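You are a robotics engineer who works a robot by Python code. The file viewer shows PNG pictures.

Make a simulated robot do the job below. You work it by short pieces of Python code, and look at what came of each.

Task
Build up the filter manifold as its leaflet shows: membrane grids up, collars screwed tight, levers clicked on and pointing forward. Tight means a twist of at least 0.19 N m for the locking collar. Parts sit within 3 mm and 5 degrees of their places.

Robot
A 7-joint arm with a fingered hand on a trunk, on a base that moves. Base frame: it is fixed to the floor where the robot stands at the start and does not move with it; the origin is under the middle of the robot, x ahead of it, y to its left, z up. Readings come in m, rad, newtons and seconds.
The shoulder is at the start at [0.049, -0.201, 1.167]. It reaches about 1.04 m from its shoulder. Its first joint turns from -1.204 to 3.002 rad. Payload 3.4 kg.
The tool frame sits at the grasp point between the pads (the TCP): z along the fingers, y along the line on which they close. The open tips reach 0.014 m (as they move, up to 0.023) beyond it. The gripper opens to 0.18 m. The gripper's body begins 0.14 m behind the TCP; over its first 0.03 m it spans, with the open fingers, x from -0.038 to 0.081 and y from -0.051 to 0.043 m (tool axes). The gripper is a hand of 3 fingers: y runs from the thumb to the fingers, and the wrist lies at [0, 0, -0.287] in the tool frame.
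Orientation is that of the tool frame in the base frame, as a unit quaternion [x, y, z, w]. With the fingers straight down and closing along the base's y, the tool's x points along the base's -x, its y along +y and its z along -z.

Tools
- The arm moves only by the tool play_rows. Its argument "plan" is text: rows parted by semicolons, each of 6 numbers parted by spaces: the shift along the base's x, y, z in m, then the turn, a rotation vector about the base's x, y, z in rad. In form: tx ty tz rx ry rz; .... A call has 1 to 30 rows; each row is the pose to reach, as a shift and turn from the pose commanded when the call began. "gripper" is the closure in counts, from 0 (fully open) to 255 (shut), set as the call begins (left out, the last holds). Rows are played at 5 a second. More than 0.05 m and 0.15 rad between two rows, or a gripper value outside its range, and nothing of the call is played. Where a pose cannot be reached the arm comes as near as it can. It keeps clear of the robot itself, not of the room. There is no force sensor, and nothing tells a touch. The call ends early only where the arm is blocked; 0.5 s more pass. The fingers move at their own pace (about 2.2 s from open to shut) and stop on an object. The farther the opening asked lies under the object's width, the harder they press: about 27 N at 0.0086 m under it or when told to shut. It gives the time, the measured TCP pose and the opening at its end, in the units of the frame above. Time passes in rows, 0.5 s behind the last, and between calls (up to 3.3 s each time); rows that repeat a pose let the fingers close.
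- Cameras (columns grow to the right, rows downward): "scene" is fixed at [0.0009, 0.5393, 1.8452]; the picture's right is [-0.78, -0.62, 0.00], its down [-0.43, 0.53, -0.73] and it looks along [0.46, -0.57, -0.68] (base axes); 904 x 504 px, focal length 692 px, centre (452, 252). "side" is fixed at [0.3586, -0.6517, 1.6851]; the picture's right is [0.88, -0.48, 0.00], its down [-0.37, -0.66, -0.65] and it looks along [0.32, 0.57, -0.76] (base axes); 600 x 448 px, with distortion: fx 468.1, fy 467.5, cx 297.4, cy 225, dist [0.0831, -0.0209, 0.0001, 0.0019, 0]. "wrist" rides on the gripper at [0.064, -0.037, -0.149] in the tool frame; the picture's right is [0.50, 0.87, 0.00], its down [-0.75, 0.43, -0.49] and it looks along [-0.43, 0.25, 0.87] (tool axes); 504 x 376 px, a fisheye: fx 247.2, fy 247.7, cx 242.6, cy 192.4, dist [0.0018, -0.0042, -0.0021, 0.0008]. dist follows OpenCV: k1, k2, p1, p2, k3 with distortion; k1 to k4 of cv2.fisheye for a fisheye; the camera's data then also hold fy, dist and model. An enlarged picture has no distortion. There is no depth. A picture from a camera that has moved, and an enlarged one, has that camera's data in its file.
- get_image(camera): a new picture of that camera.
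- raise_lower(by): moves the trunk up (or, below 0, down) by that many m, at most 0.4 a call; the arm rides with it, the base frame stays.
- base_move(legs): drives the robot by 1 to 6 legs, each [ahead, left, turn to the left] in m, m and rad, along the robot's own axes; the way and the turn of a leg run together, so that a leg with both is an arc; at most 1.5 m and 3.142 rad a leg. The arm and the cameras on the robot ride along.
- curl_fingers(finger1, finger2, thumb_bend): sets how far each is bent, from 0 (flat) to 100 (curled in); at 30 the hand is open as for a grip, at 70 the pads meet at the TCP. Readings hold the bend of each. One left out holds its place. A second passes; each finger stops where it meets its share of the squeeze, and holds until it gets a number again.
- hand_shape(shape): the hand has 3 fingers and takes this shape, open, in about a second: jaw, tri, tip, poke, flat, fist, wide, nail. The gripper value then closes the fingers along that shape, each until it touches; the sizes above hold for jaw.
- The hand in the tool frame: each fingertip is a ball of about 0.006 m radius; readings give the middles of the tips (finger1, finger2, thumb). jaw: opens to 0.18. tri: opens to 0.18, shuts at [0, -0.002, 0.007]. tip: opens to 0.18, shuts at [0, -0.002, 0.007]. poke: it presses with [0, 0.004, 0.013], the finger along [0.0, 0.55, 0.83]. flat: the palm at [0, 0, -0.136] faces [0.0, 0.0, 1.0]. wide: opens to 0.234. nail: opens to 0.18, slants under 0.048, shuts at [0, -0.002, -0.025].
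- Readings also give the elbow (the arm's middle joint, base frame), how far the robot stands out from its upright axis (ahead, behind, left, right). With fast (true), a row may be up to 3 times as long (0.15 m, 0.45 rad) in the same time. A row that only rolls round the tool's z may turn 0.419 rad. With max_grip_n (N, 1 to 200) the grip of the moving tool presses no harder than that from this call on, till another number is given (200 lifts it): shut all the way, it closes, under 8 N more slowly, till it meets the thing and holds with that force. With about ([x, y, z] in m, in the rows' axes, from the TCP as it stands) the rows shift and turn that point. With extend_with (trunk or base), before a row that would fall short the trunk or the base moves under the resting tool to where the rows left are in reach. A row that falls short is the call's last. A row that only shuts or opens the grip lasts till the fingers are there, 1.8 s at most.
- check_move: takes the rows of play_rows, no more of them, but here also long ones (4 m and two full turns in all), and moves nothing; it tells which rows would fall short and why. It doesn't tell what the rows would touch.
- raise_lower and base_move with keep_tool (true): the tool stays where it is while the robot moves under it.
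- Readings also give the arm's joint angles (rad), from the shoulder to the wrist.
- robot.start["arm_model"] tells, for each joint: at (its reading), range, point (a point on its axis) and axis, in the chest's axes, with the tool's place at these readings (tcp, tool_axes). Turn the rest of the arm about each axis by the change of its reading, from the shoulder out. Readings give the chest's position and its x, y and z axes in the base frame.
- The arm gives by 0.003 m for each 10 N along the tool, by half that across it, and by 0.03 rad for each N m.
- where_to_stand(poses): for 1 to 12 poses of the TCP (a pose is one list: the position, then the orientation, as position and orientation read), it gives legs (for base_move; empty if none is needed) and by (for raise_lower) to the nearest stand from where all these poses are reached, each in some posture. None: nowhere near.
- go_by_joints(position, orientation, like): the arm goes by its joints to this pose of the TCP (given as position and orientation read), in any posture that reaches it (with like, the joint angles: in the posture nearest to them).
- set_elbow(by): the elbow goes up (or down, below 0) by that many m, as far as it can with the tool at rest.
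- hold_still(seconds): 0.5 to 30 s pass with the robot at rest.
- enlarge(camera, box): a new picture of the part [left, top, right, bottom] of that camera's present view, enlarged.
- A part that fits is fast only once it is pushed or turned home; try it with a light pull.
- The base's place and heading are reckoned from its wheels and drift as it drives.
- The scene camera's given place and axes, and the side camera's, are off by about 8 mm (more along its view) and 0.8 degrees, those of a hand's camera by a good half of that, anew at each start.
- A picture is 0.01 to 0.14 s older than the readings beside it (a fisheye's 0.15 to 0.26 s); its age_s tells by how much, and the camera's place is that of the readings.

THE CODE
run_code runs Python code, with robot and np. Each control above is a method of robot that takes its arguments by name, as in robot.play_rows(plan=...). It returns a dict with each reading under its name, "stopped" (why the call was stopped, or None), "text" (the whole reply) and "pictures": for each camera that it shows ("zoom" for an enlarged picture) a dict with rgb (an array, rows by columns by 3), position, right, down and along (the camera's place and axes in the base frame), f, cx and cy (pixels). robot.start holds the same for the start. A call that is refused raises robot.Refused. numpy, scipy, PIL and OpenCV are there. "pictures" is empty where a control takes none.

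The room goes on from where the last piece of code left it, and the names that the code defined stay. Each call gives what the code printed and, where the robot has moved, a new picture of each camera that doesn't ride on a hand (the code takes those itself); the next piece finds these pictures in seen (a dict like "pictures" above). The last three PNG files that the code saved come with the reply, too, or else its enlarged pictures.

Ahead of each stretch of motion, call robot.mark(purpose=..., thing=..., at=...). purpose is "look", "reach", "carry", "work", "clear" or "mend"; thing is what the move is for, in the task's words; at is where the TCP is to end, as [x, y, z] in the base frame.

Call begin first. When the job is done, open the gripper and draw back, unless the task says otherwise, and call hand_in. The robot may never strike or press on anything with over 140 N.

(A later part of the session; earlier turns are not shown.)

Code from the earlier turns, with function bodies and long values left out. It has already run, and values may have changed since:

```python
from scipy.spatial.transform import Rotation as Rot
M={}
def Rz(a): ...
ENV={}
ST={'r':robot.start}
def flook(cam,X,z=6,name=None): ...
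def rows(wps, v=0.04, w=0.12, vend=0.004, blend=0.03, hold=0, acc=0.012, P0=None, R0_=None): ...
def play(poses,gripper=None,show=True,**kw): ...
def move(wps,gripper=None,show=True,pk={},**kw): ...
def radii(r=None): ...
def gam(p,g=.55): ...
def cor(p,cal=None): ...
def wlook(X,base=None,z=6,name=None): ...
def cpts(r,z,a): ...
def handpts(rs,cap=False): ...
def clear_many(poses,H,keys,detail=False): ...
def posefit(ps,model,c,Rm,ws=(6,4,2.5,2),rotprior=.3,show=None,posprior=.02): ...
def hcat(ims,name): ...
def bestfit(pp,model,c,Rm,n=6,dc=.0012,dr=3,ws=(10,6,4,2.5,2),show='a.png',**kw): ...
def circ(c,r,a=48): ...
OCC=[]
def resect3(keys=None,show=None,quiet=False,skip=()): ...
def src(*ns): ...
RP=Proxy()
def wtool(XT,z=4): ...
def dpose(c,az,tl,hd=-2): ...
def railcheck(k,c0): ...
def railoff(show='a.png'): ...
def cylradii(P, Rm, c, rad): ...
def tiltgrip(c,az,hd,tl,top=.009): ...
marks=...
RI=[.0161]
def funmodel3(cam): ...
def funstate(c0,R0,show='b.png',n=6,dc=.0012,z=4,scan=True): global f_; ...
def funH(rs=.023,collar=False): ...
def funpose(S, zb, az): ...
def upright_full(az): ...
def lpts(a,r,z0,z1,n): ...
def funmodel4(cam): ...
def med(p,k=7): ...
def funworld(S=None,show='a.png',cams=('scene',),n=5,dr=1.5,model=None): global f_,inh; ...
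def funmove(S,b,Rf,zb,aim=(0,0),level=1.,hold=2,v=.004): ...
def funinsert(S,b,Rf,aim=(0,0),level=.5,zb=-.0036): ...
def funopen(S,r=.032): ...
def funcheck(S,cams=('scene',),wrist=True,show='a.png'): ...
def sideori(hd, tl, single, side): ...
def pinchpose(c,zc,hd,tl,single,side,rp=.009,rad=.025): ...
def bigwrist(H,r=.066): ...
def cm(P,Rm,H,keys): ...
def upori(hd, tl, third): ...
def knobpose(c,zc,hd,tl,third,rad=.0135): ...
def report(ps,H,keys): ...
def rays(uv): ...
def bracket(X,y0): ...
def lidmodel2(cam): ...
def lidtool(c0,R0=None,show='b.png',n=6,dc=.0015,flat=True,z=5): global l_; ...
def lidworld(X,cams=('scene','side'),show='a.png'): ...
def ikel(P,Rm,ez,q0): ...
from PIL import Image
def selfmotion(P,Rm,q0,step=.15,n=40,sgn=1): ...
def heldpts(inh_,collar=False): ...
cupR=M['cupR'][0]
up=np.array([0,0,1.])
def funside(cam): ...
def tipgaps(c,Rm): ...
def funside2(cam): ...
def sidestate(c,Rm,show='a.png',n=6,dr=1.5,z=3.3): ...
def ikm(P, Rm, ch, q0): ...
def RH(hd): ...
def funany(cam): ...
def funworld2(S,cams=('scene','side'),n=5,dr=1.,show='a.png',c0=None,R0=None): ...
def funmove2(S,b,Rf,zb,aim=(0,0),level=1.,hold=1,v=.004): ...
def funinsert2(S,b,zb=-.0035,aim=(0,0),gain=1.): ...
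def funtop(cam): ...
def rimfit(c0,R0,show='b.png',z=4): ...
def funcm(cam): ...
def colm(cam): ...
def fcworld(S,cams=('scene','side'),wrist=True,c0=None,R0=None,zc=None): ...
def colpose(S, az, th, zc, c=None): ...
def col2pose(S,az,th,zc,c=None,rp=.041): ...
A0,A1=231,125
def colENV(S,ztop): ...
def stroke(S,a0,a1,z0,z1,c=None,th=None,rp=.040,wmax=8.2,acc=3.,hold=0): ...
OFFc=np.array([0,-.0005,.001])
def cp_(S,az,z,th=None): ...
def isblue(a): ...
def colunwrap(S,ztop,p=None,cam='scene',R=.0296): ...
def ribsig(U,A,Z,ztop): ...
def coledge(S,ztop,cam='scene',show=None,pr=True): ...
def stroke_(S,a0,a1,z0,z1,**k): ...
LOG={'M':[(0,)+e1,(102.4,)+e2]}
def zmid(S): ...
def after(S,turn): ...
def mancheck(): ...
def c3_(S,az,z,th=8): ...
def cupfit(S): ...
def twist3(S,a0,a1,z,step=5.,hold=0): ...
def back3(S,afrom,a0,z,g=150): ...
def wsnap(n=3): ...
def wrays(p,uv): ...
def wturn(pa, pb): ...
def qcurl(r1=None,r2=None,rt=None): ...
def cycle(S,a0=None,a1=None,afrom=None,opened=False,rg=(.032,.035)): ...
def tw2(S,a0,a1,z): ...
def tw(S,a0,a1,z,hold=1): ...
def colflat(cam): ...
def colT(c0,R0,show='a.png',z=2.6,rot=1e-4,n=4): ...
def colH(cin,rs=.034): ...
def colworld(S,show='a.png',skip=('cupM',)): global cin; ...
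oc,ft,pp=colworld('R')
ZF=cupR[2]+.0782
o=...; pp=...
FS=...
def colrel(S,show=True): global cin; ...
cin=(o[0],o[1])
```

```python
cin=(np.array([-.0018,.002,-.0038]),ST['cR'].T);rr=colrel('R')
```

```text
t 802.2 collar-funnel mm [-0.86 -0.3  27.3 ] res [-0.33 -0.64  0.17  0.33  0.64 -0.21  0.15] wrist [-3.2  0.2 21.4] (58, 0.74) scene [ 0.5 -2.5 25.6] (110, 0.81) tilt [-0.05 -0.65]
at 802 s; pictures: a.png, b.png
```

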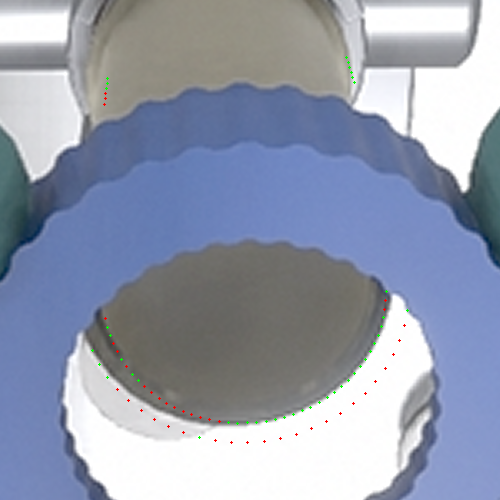

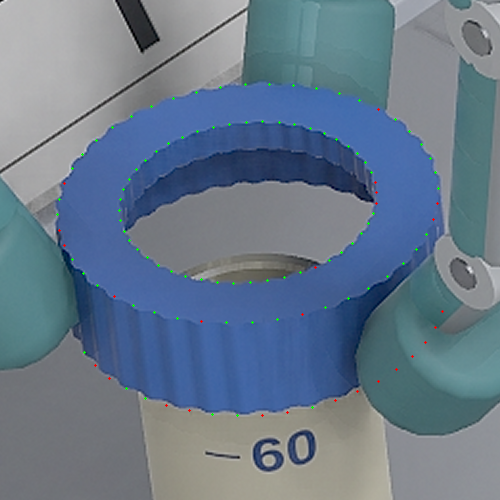

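```python
def colrel(S,show=True,rin=.0172):
    global cin
    Rw=ST['cR'];Pw=ST['cP']+OFFc;ft=np.array([*M['fun'+S][0][:2],ZF])
    p=wtool(cin[0]+cin[1]@[0,0,-.012],2.3)
    oc=bestfit([p],colflat,cin[0],cin[1],n=3,dc=.0005,dr=.4,ws=(6,4,3,2.5),rotprior=.05,posprior=.003,show=None);cin=(oc[0],oc[1])
    camT=np.array(cor(p)['position']);f0=Rw.T@(ft-Pw)
    def fm(cam):
        a0=np.arctan2(cam[1],cam[0]);d=np.hypot(cam[0],cam[1]);da=np.arccos(.019/d);out=[]
        for X,T in [cpts(rin,0,np.radians(np.arange(0,360,4.))),lpts(a0+da,.019,-.072,-.002,40),lpts(a0-da,.019,-.072,-.002,40)]:
            XT=(X@Rw+f0-cin[0])@cin[1];cT=(camT-cin[0])@cin[1];vis=np.ones(len(X),bool)
            for zz,ri in ((0,.0192),(-.0034,.0192),(-.0068,.0192),(-.0188,.025)):
                s=(zz-XT[:,2])/(cT[2]-XT[:,2]);rr=np.linalg.norm((XT+(cT-XT)*s[:,None])[:,:2],axis=1);vis&=(s<0)|(rr<ri)|(rr>.031)
            if vis.sum()>2: out.append((X[vis],T[vis]))
        return out
    of=bestfit([p],fm,f0,Rw.T,n=8,dc=.001,dr=1e-4,ws=(8,5,3,2),rotprior=2e-3,posprior=.0015,show='a.png' if show else None)
    r1=Rw@(oc[0]-of[0]);v1=Rw@(of[0]-camT);v1/=np.linalg.norm(v1)
    c0=Pw+Rw@cin[0];ps_=flook('scene',c0,6)
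    os_=bestfit([ps_],colflat,c0,Rw@cin[1],n=4,dc=.0008,dr=1e-4,ws=(8,5,3,2.5),rotprior=.003,posprior=.002,show=None)
    def fs(cam):
        a0=np.arctan2(cam[1],cam[0]);zt=(c0-ft)[2]-.0188-.034;return [lpts(a0+np.pi/2,.019,-.068,min(zt,-.002),30),lpts(a0-np.pi/2,.019,-.068,min(zt,-.002),30)]
    ofs=posefit([ps_],fs,FS[S],np.eye(3),ws=(4,2.5,2),rotprior=1e-4,posprior=.0005,show='b.png' if show else None)
    r2=os_[0]-FS[S];v2=FS[S]-np.array(cor(ps_)['position']);v2/=np.linalg.norm(v2)
    A=np.r_[np.eye(3)-np.outer(v1,v1),np.eye(3)-np.outer(v2,v2),[[0,0,.25]]];y=np.r_[A[:3]@r1,A[3:6]@r2,.25*(c0-ft)[2]];r=np.linalg.lstsq(A,y,rcond=None)[0]
    print('t %.1f collar-funnel mm'%ST['r']['t'],(r*1000).round(2),'res',((A@r-y)*1000).round(2),'wrist',(r1*1000).round(1),of[2],'scene',(r2*1000).round(1),os_[2],'funnel side shift',((ofs[0]-FS[S])*1000).round(2),'tilt',np.degrees((Rw@cin[1])[:2,2]).round(2));return r
rr=colrel('R')
```

```text
t 802.2 collar-funnel mm [-0.96 -0.78 27.28] res [-0.11 -0.25  0.06  0.11  0.25 -0.1   0.15] wrist [-3.3 -0.6 22.1] (54, 0.74) scene [ 0.5 -2.5 25.6] (109, 0.81) funnel side shift [0.26 0.33 0.  ] tilt [ 0.01 -0.62]
at 802 s; pictures: a.png, b.png
```

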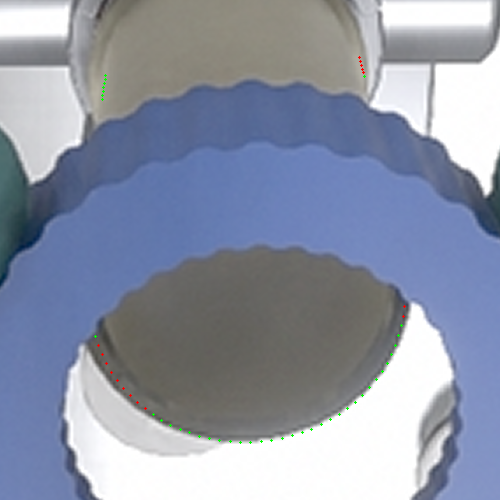

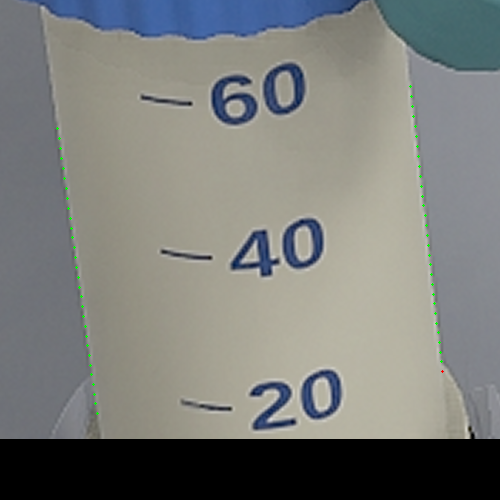

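```python
def colmove(r,ztop,level=1.,hold=2,v=.006,aim=(0,0)):
    ax=(ST['cR']@cin[1])[:,2];dR=Rot.from_rotvec(level*np.cross(ax,up)).as_matrix();c=ST['cP']+ST['cR']@cin[0]
    tgt=c-r+[aim[0],aim[1],ztop];move([(tgt+dR@(ST['cP']-c),dR@ST['cR'])],v=v,acc=.004,vend=.002,hold=hold)
colmove(rr,.0100,level=.7)
rr=colrel('R',rin=.0174)
```

```text
t 803.7 stop None P [ 0.7329 -0.1181  1.0339] open 0.0538 bend [58.0, 58.0, 58.0] q [2.19, 0.42, -2.02, 1.29, -1.06, 1.5, -0.26] | err mm [ 1.2 -1.  -0.1] deg [ 0.32  0.04 -0.15]
t 803.7 collar-funnel mm [-0.01  0.82  9.93] res [ 0.08  0.08 -0.04 -0.08 -0.08 -0.    0.19] wrist [-5.2  0.4  0.3] (58, 0.88) scene [ 2.9 -1.6  6.8] (111, 0.79) funnel side shift [0.24 0.33 0.  ] tilt [-0.1  -0.16]
at 804 s; pictures: scene, side, a.png, b.png
```

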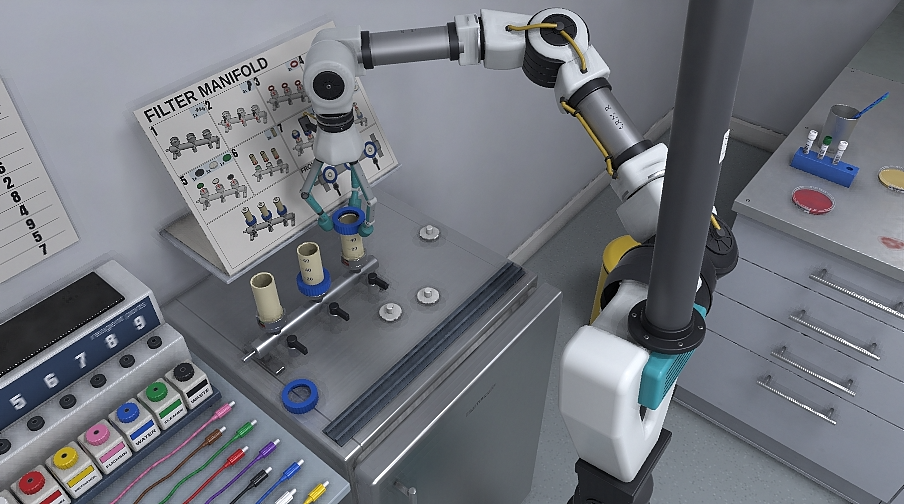

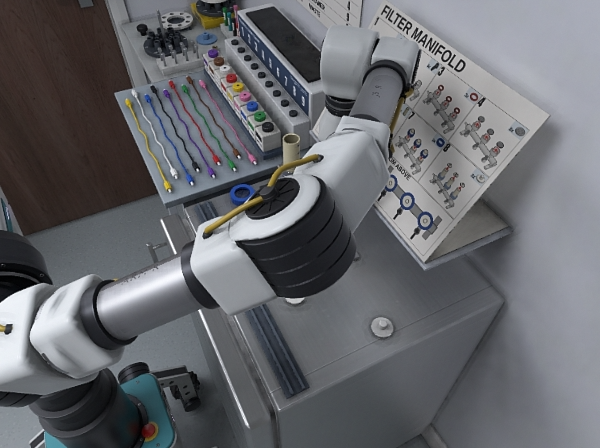

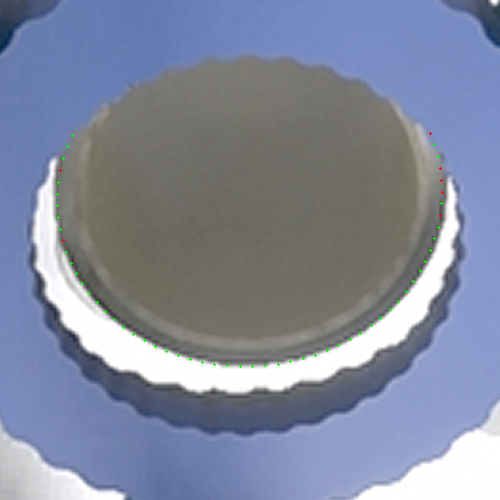

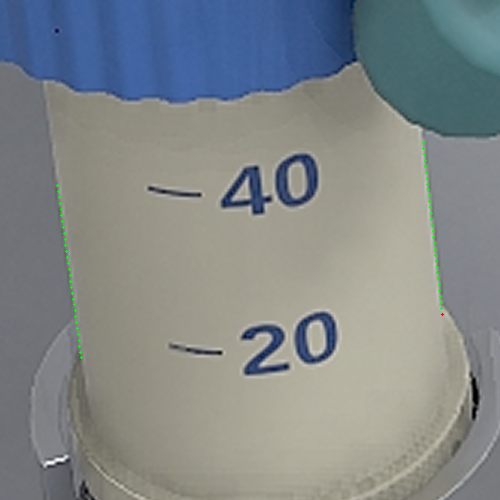

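```python
rr=colrel('R',rin=.0186,show=False)
p=wtool(cin[0],2.6);ps_=flook('scene',ft,6)
hcat([gam(p,.8),gam(ps_,.7)[:,200:704]],'c.png')
```

```text
t 803.7 collar-funnel mm [-0.27  0.95 10.2 ] res [ 0.11  0.14 -0.07 -0.11 -0.14  0.01  0.22] wrist [-1.8  0.7  7.5] (51, 1.0) scene [ 2.9 -1.6  6.8] (111, 0.79) funnel side shift [0.24 0.34 0.  ] tilt [-0.17 -0.24]
at 804 s; pictures: c.png
```

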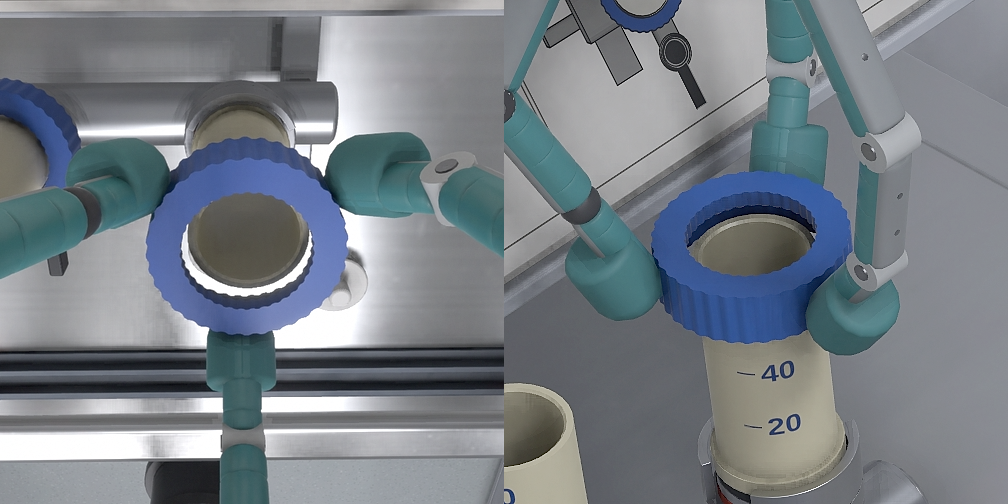

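```python
P0=ST['cP']-np.array([rr[0],rr[1]*.85,0])
play([(P0-up*z,ST['cR']) for z in (.0005,.001,.0025,.0045,.007,.010,.013,.016,.016,.016)]);print(radii())
o_=colT(cin[0],cin[1],rot=.1)
ps_=flook('scene',ft-[0,0,.03],6);Image.fromarray(gam(ps_,.7)).save('/tmp/c.png')
```

```text
t 805.9 stop None P [ 0.7335 -0.1189  1.0189] open 0.0543 bend [58.0, 58.0, 58.0] q [2.17, 0.42, -2.03, 1.3, -1.08, 1.48, -0.25] | err mm [ 1.5 -1.   0.9] deg [ 0.32  0.04 -0.15]
(array([0.0329, 0.0338, 0.032 ]), array([0.0065, 0.0058, 0.0064]))
t 805.9 collar top in tool [-1.2  1.5 -4.9] axis [-1.1 -0.2] (107, 0.73) gaps [-2.6 -4.2 -2.5] tips below top [10.8 11.1 11.4]
at 806 s; pictures: scene, side, a.png, c.png
```

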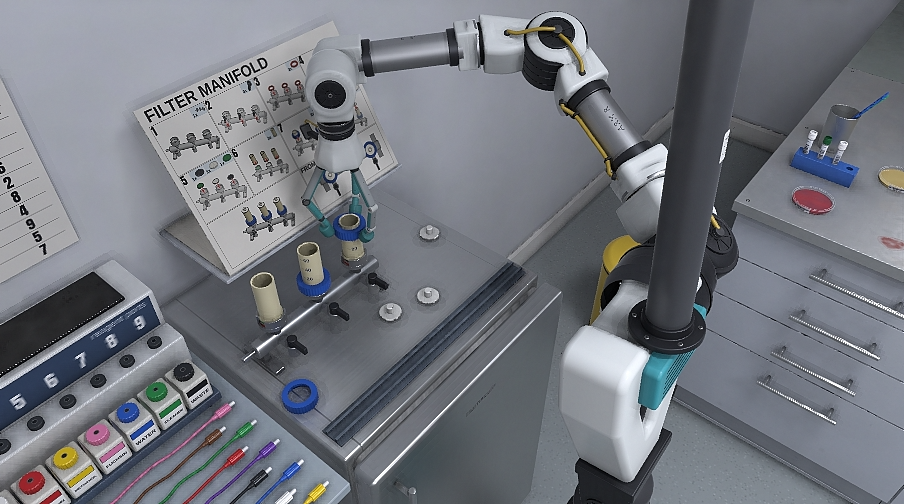

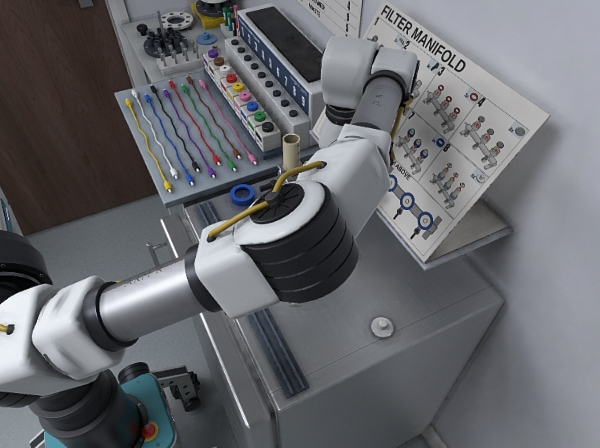

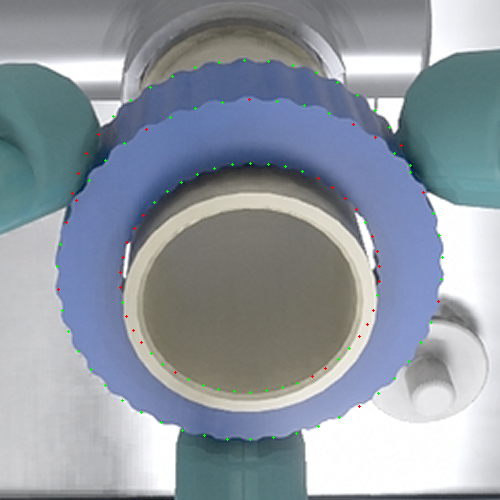

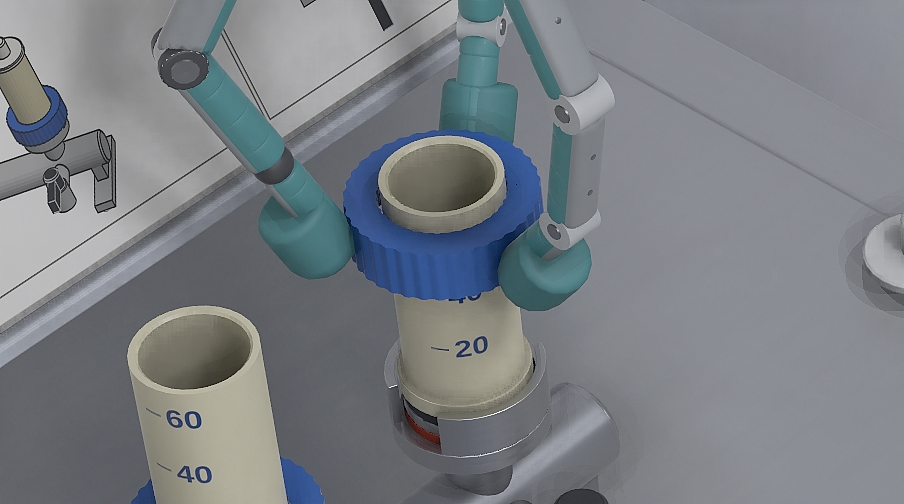

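```python
move([(ST['cP']+[.0002,0,-.0515],ST['cR'])],v=.012,acc=.004,vend=.003,hold=2);print(radii())
def colcup(S,ztop):
    # collar against the cup: scene camera (ray) and the wrist camera (collar vs funnel rim, tool frame)
    c=M['cup'+S][0];p=flook('scene',c+[0,0,.03],6)
    o=bestfit([p],colm,c+[0,0,ztop],np.eye(3),n=4,dc=.0008,dr=1e-4,ws=(8,5,3,2.5),rotprior=.004,posprior=.002,show='a.png');d=o[0]-c;v=np.array(cor(p)['position'])-c
    of=posefit([p],funtop,FS[S],np.eye(3),ws=(6,4,2.5,2),rotprior=.05,posprior=.002);df=of[0]-FS[S]
    print('t %.1f scene: collar top'%ST['r']['t'],(d*1000).round(2),'at assumed z',((d-v*(d[2]-ztop)/v[2])*1000).round(2),o[2],'| funnel top shift',((df-v*df[2]/v[2])*1000).round(2),'tilt',np.degrees(of[1][:2,2]).round(2))
    pw=wtool(cin[0]+cin[1]@[0,0,.02],2.);Image.fromarray(gam(pw,.8)).save('/tmp/b.png')
colcup('R',(ST['cP']+OFFc+ST['cR']@cin[0]-cupR)[2])
```

```text
t 808.0 stop None P [ 0.7347 -0.1191  0.9669] open 0.0535 bend [58.0, 58.0, 59.0] q [2.1, 0.43, -2.04, 1.34, -1.13, 1.4, -0.22] | err mm [ 2.5 -1.2  0.4] deg [ 0.32  0.04 -0.15]
(array([0.0329, 0.0338, 0.032 ]), array([0.0065, 0.0058, 0.0064]))
t 808.0 scene: collar top [ 0.5   0.02 20.21] at assumed z [ 0.66 -0.12 20.02] (45, 0.76) | funnel top shift [ 1.65 -0.17  0.  ] tilt [-0.02  0.1 ]
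at 808 s; pictures: scene, side, a.png, b.png
```

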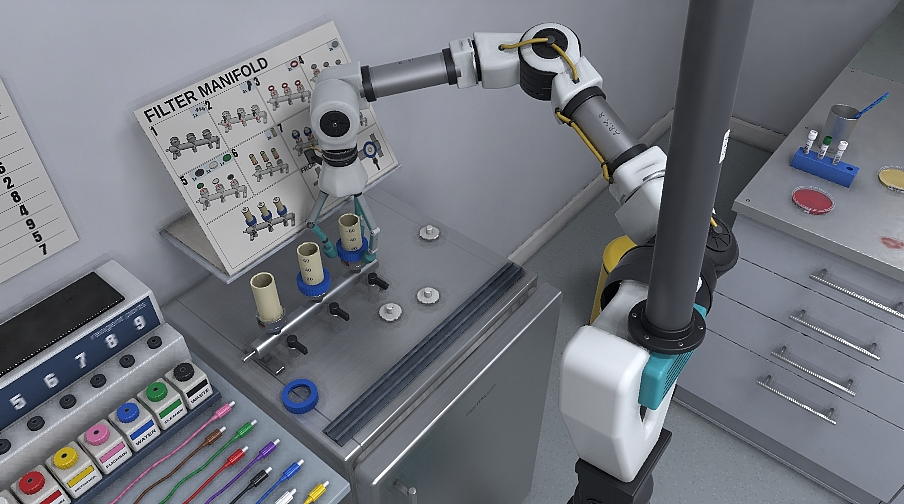

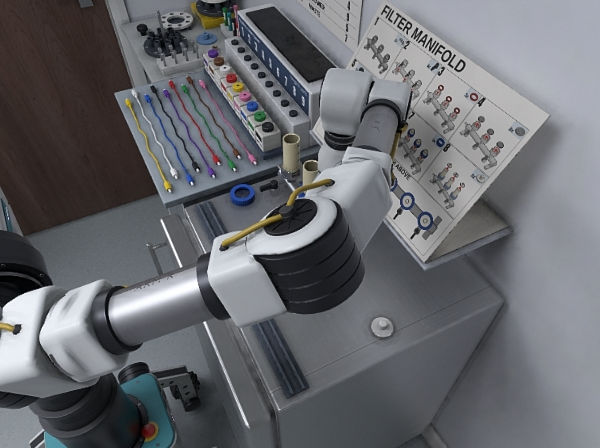

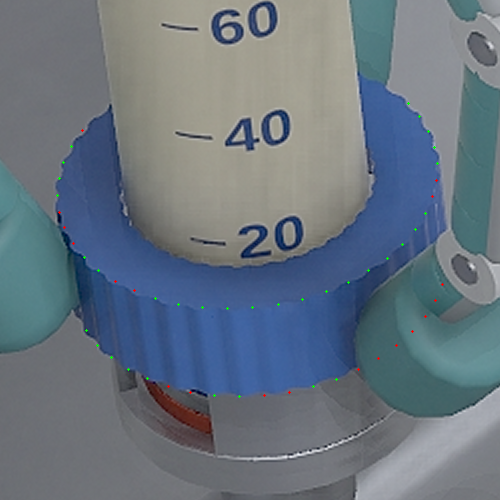

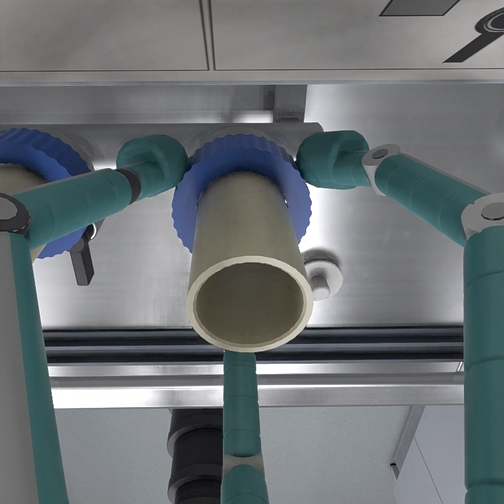

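```python
P0=ST['cP']-np.array([.0011,0,0])
play([(P0-up*z,ST['cR']) for z in (0,.001,.0025,.004,.0053,.0053,.0053)]);print(radii())
colcup('R',.0149);e=coledge('R',cupR[2]+.0149,show='c.png')
```

```text
t 809.4 stop None P [ 0.7323 -0.1185  0.9616] open 0.0544 bend [58.0, 58.0, 58.0] q [2.09, 0.43, -2.04, 1.34, -1.13, 1.4, -0.22] | err mm [ 1.2 -0.6  0.4] deg [ 0.13  0.21 -0.01]
(array([0.0329, 0.0338, 0.032 ]), array([0.0065, 0.0058, 0.0064]))
t 809.4 scene: collar top [-0.25  0.21 15.31] at assumed z [ 0.09 -0.09 14.9 ] (47, 0.79) | funnel top shift [ 1.1 -0.1  0. ] tilt [-0.15  0.23]
t 809.4 collar R bottom -3.30 mm phase 4.18 amp 0.28 slope 0.06 n 169
at 809 s; pictures: scene, side, a.png, b.png, c.png
```

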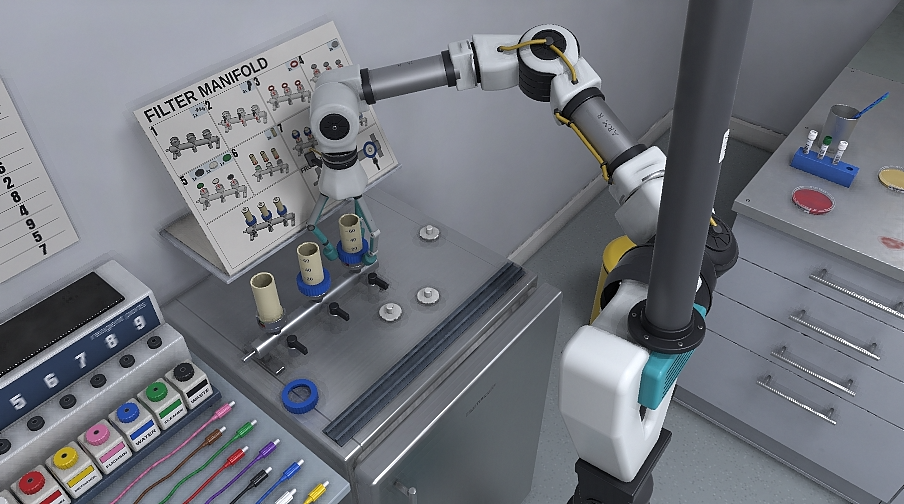

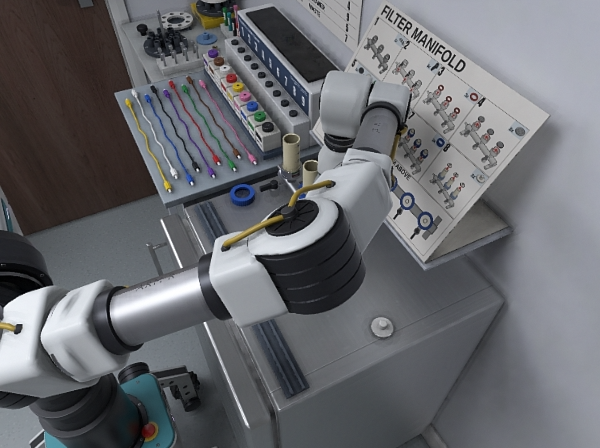

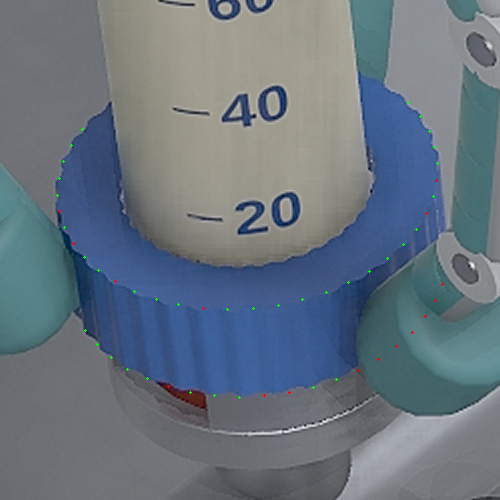

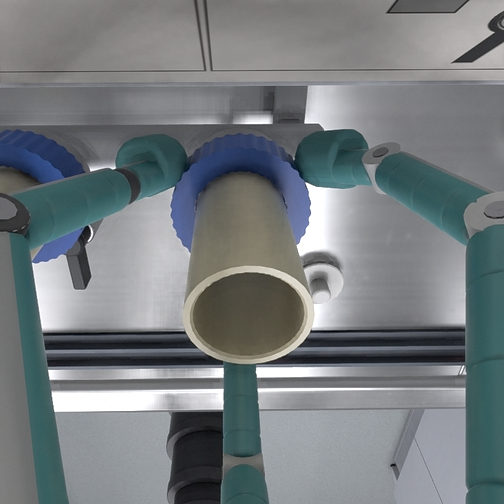

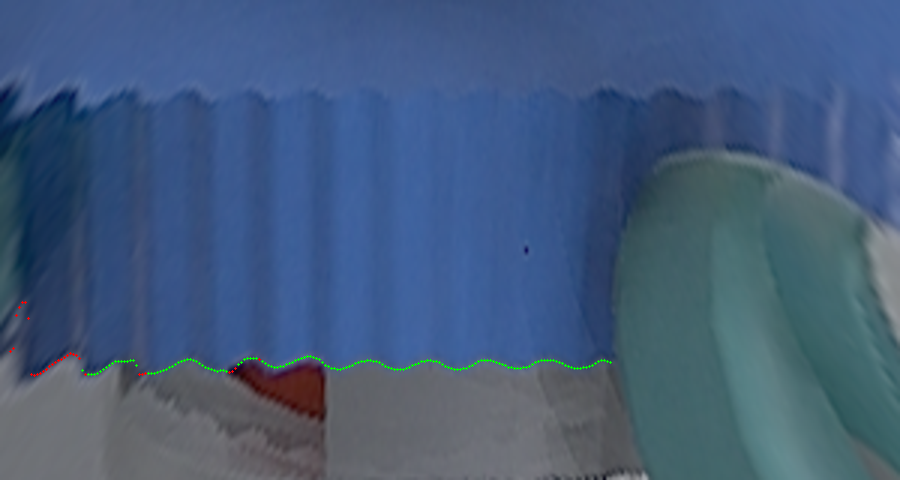

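```python
S='R';LOG[S]=[(0,)+e];colENV('R',cupR[2]+.0149);keysA=[k for k in ENV if k!='table']
z=zmid(S)
pst=stroke_(S,A0,A1,z,z-.006);report(pst,bigwrist(handpts(np.array([.047,.0265,.047]))),keysA)
RP.mark(purpose='work',thing='locking collar on cup R: screw it down',at=[float(v) for v in c3_(S,170,z-.006)[0]])
def spin(S,angs):
    c=M['cup'+S][0]-OFFc;return [(c+Rz(a)@(ST['cP']-c)+up*a/360*.002,Rz(a)@ST['cR']) for a in angs]
pz=spin(S,(-3,-8,-12));report(pz,bigwrist(handpts(np.ones(3)*.047)),['shelf','leaflet','funM'])
play(pz,show=False);after(S,12)
ps=rows([(cp_(S,192,z,12)[0]*.7+c3_(S,192,z)[0]*.3,cp_(S,192,z,12)[1]),cp_(S,A0,z)],v=.04,w=.14,acc=.02,vend=.01)
report(ps,bigwrist(handpts(np.array([.047,.039,.047]))),keysA)
```

```text
shelf 7 f2b@14 | leaflet 12 f2b@14 | cupM 26 f2c@6 | cupR 9 f0c@8 | valveR 30 f1c@8 | levR 13 f1c@8 | funR 15 f0c@14 | funM 11 f2a@8 | colM 17 f2c@6 | colR 4 f0c@6 | 15 rows
shelf 5 f2b@2 | leaflet 10 f2b@2 | 3 rows
t 810.4 collar R bottom -3.32 (sank 0.02) phase 3.44 turned 0.7 of 12, total 1 | err mm [ 1.  -0.6  0.4] deg [ 0.32 -0.04  0.14] r [33.6 33.8 32. ] None
shelf 7 f0b@10 | leaflet 12 f0b@10 | cupM 27 f2c@3 | cupR 8 f1c@0 | levR 21 f1c@4 | funR 14 f1c@0 | funM 12 f2b@3 | colM 18 f2c@3 | colR 4 f1c@0 | 11 rows
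at 810 s; pictures: scene, side, a.png
```

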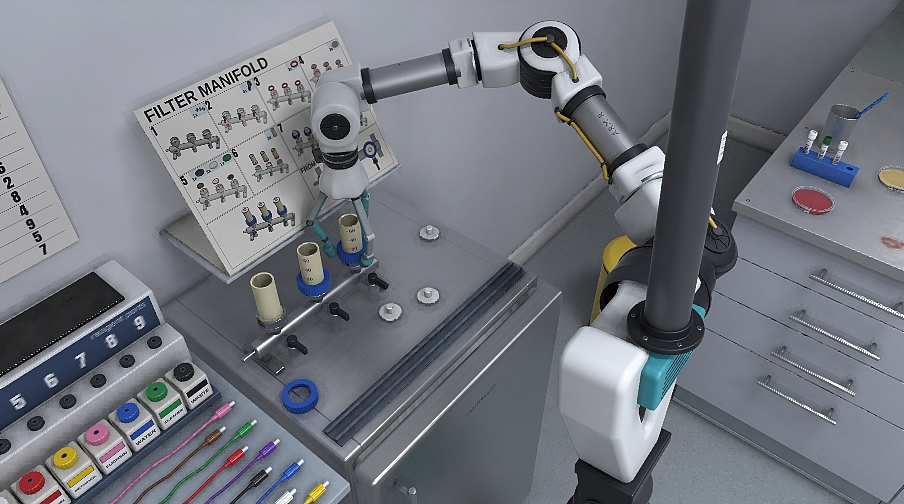

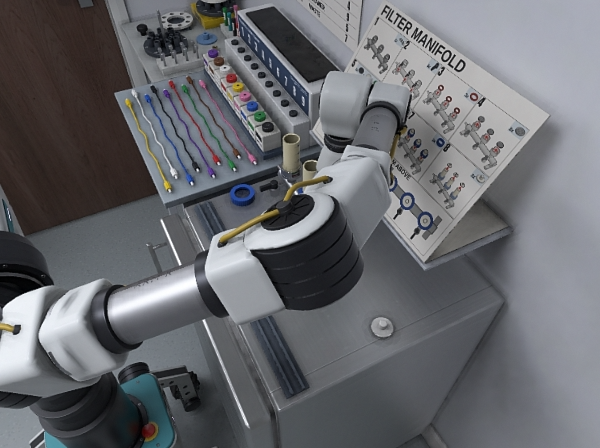

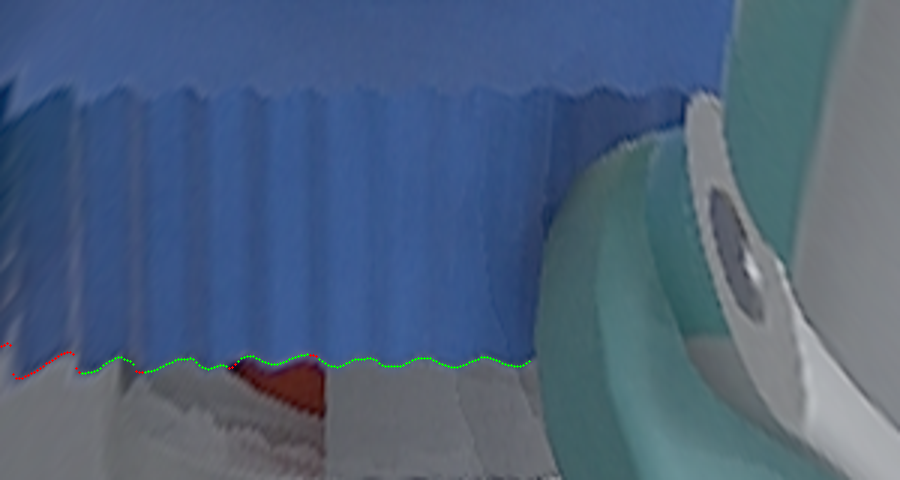

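```python
LOG[S][-1]=(10.7,)+LOG[S][-1][1:]
qcurl(.046,.038,.046);play(ps,show=False,max_grip_n=20)
qcurl(.032,.025,.035)
play(stroke_(S,A0,A1,z,z-.0006,acc=4.2),show=False);d=after(S,A0-A1)
for i in range(3):
    if d<92: break
    d=cycle(S)
```

```text
t 818.9 collar R bottom -3.93 (sank 0.61) phase 0.26 turned 113.2 of 106, total 124 | err mm [0.8 0.  1.2] deg [0.12 0.22 0.01] r [37.6 27.  37.7] None
t 827.8 collar R bottom -4.52 (sank 0.59) phase 8.40 turned 111.9 of 106, total 236 | err mm [ 0.1 -1.4  1.1] deg [ 0.14  0.2  -0.15] r [38.1 27.  38.7] None
t 836.7 collar R bottom -5.14 (sank 0.62) phase 9.76 turned 108.6 of 106, total 344 | err mm [ 1.8 -0.9  1.3] deg [-0.27  0.25 -0.27] r [37.3 27.  38.6] None
t 845.5 collar R bottom -5.71 (sank 0.57) phase 2.12 turned 97.6 of 106, total 442 | err mm [ 1.8 -1.  -0. ] deg [ 0.2   0.13 -0.05] r [38.2 27.  39. ] None
at 846 s; pictures: scene, side, a.png
```

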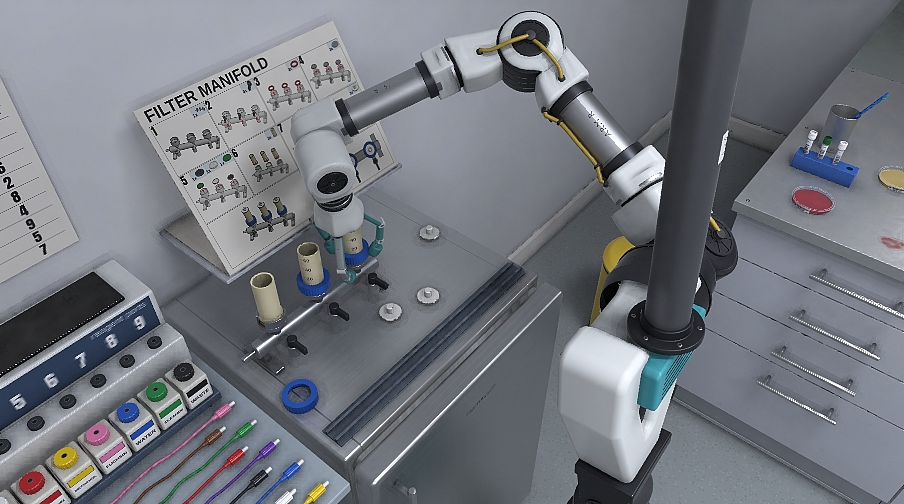

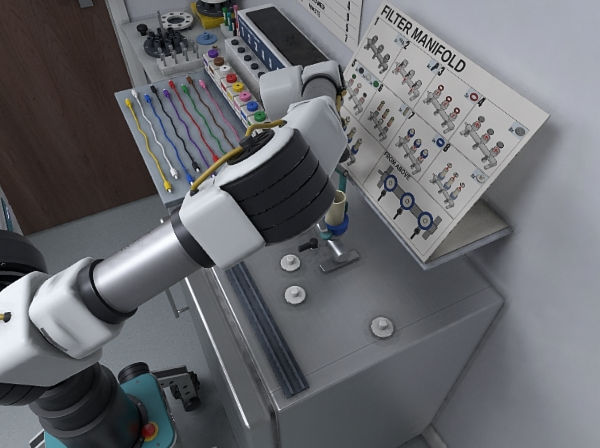

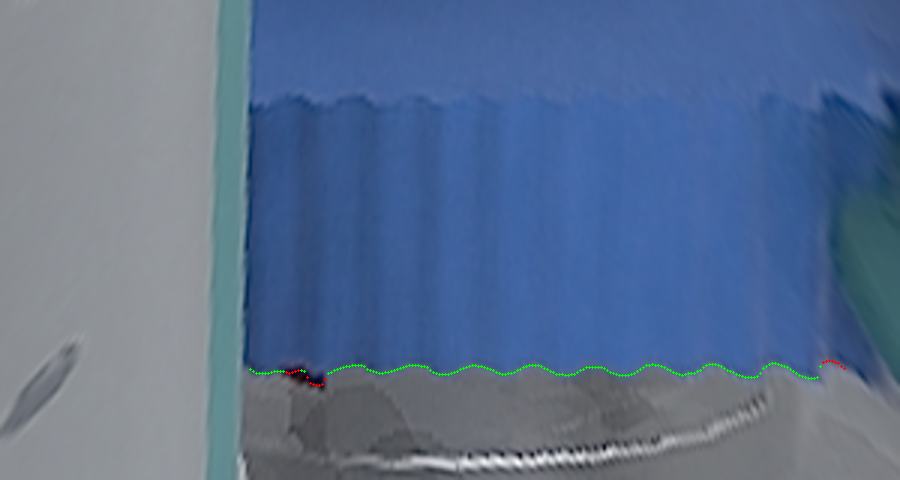

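```python
LOG[S][-1]=(432.,)+LOG[S][-1][1:]
for i in range(5):
    d=cycle(S)
    if d<92: break
print('by height',(LOG[S][0][1]-LOG[S][-1][1])/2*360,cupfit('L')[:2])
```

```text
t 854.4 collar R bottom -6.31 (sank 0.60) phase 6.12 turned 106.0 of 106, total 538 | err mm [ 0.8 -1.7  1.9] deg [ 0.14 -0.14 -0.19] r [38.9 27.  37.8] None
t 864.2 collar R bottom -6.93 (sank 0.61) phase 5.72 turned 110.4 of 106, total 648 | err mm [ 1.1 -0.9  1.3] deg [-0.04  0.2  -0.08] r [39.4 27.  38.3] None
t 873.3 collar R bottom -7.52 (sank 0.59) phase 0.36 turned 105.4 of 106, total 754 | err mm [ 2.4 -1.4  0.1] deg [-0.14 -0.02  0.19] r [39.  27.  37.4] None
t 881.9 collar R bottom -8.11 (sank 0.59) phase 3.62 turned 106.7 of 106, total 860 | err mm [ 2.2 -0.9  1. ] deg [ 0.12  0.04 -0.05] r [39.1 27.  36.9] None
t 890.5 collar R bottom -8.50 (sank 0.39) phase 2.93 turned 70.7 of 106, total 931 | err mm [ 3.   0.2 -0.1] deg [ 0.05 -0.2  -0.02] r [39.1 27.  36. ] None
by height 936.2788575582814 (array([-0.05, -0.07]), (107, 0.97))
at 891 s; pictures: scene, side, a.png
```

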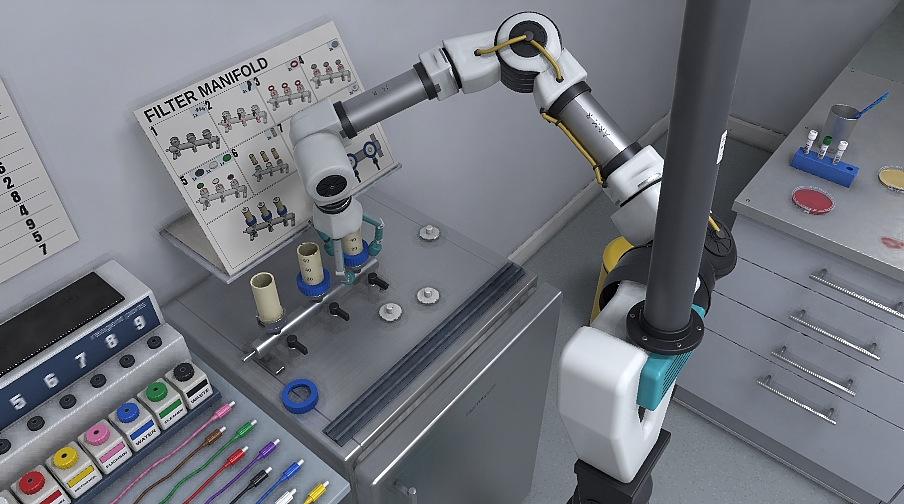

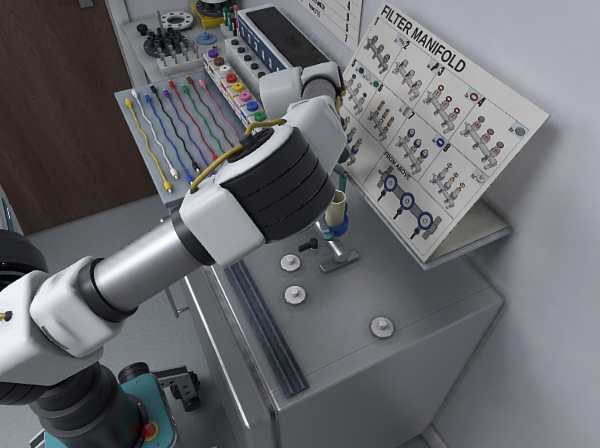

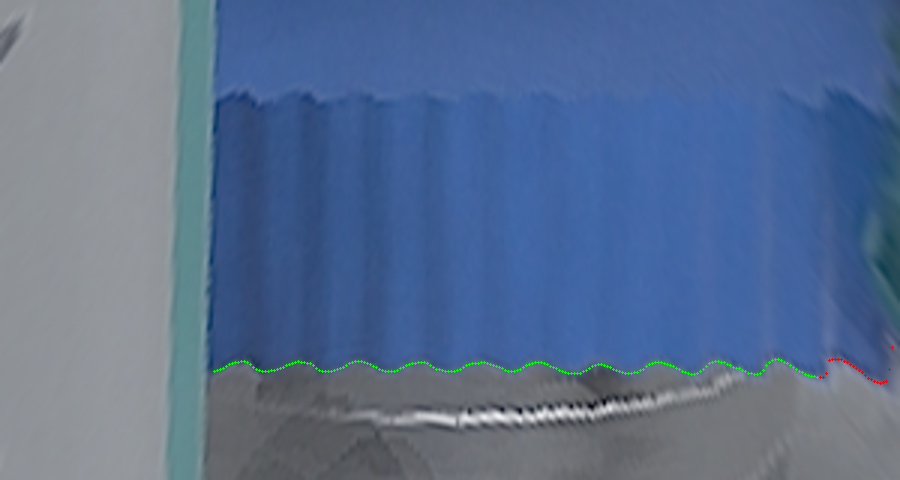

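```python
d=cycle(S,a0=233,a1=123)
print('by height',(LOG[S][0][1]-LOG[S][-1][1])/2*360)
```

```text
t 899.8 collar R bottom -9.06 (sank 0.56) phase 7.68 turned 105.2 of 110, total 1036 | err mm [ 2.8 -1.2 -0.6] deg [0.03 0.06 0.22] r [38.1 27.  34.4] None
by height 1036.6871654308895
at 900 s; pictures: scene, side, a.png
```

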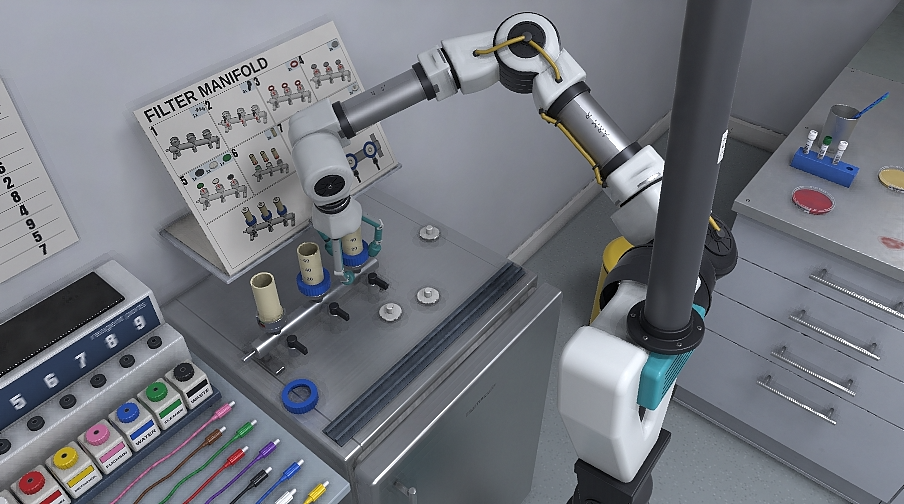

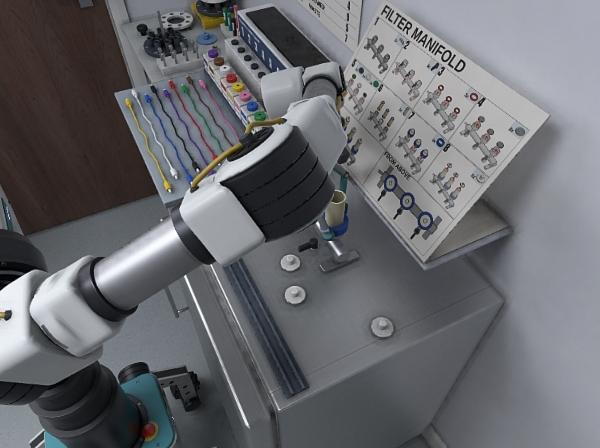

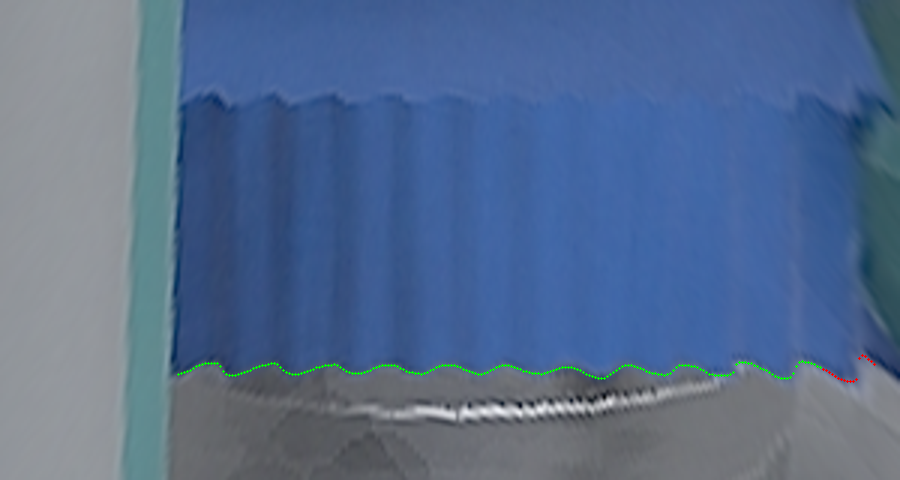

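```python
def c3_(S,az,z,th=10):
    P_,R_=colpose(S,az,th,z);return P_-OFFc,R_
def final3(S,a0=204,first=30,afrom=123):
    z=zmid(S)-.0002;colENV(S,z+.009)
    ps=[(ST['cP'],ST['cR'])]*3+rows([(cp_(S,150,z)[0]*.7+c3_(S,150,z)[0]*.3,cp_(S,150,z,15)[1]),c3_(S,a0,z)],v=.04,w=.14,acc=.02,vend=.01)
    H=bigwrist(handpts(np.ones(3)*.0465));report(ps,H,keysA);report([c3_(S,a,z) for a in range(150,a0,6)],bigwrist(handpts(np.ones(3)*.043)),['shelf','leaflet']+[k for k in ENV if k.startswith('fun')])
    if min(clear_many(ps,H,[k for k in keysA if k!='col'+S],True))[0]<3.5: print('too close');return None
    play(ps,gripper=143,show=False);e=coledge(S,z+.009);LOG[S].append((LOG[S][-1][0],)+e)
    play([c3_(S,a0,z)],gripper=255,max_grip_n=20,show=False);print(radii())
    ps=[c3_(S,x,z) for x in np.linspace(a0,a0-first,int(first/5)+1)[1:]];play(ps+ps[-1:],show=False);after(S,first)
    return z
z=final3(S)
```

```text
shelf 5 f0b@14 | leaflet 10 f0b@14 | cupM 21 f2c@12 | cupR 8 f0c@4 | valveR 29 f1c@8 | levM 30 f1c@0 | levR 14 f1c@8 | funR 14 f0c@3 | funM 7 f2b@11 | colM 13 f2c@12 | colR 4 f0c@8 | 15 rows
shelf 5 f2b@0 | leaflet 9 f2b@0 | funR 17 f1c@5 | funM 9 f2b@8 | 9 rows
t 904.1 collar R bottom -9.08 mm phase 6.07 amp 0.30 slope -0.02 n 244
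(array([0.0329, 0.0322, 0.0329]), array([0.0065, 0.0072, 0.0063]))
t 907.6 collar R bottom -9.19 (sank 0.11) phase 7.50 turned 18.6 of 30, total 1055 | err mm [0.8 0.3 0.2] deg [-0.    0.26 -0.21] r [35.3 32.1 32.4] None
at 908 s; pictures: scene, side, a.png
```

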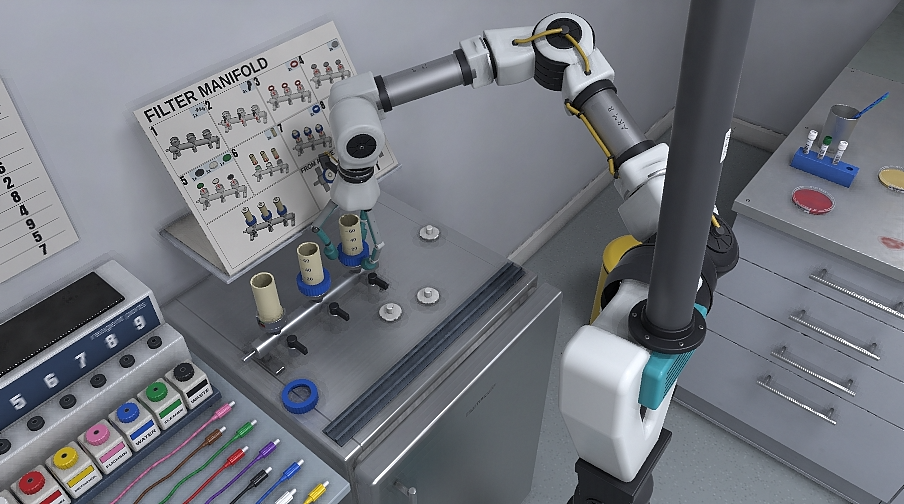

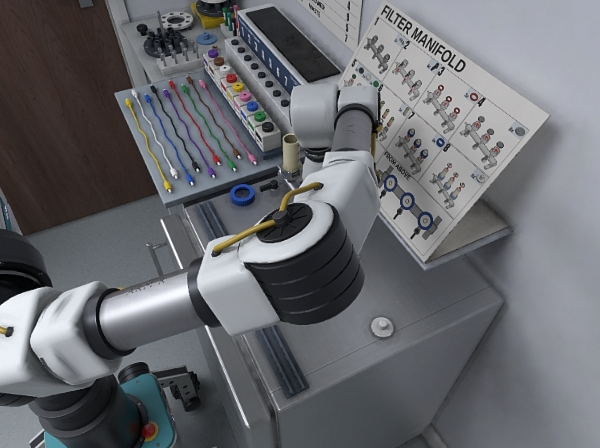

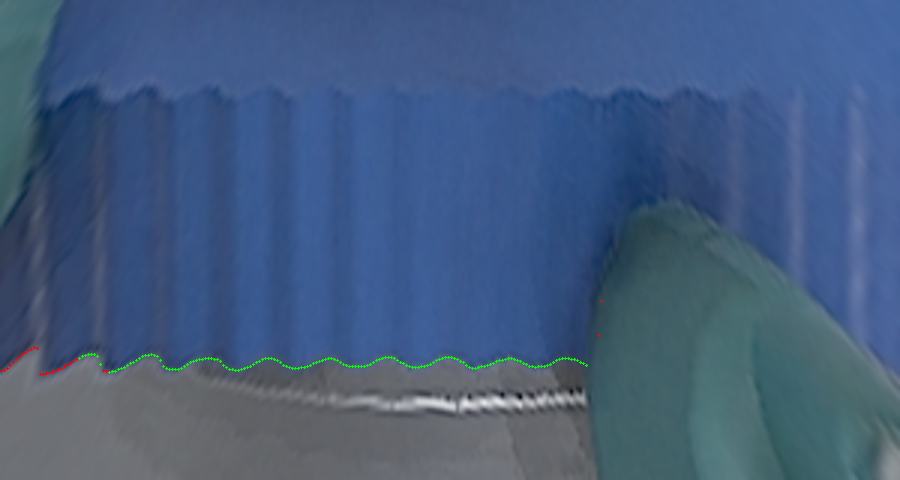

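```python
LOG[S][-1]=(1066.,)+LOG[S][-1][1:]
def yawerr(): return np.degrees(Rot.from_matrix(ST['R']@ST['cR'].T).as_rotvec())[2]
still=0
for a in (174,168,162,156):
    d=tw(S,a,a-6,z);alast=a-6
    still=still+1 if d<2 and yawerr()>.45 else 0
    if still>=2: break
```

```text
t 908.7 az 168 bottom -9.24 phase 2.43 turned 5.07 of 6 | err mm [1.  0.6 0.2] deg [-0.14  0.16  0.29] r [34.6 32.1 32.4]
t 909.7 az 162 bottom -9.27 phase 6.94 turned 5.49 of 6 | err mm [1.2 0.5 0.2] deg [0.2  0.48 0.37] r [34.1 32.1 32.4]
t 910.6 az 156 bottom -9.33 phase 1.29 turned 5.66 of 6 | err mm [ 1.5 -0.3 -0.8] deg [0.09 0.34 0.44] r [34.5 32.1 32.4]
t 911.4 az 150 bottom -9.36 phase 5.62 turned 5.67 of 6 | err mm [ 1.8 -0.3 -0.8] deg [-0.14  0.24  0.4 ] r [34.3 33.6 32.4]
at 911 s; pictures: scene, side, a.png
```

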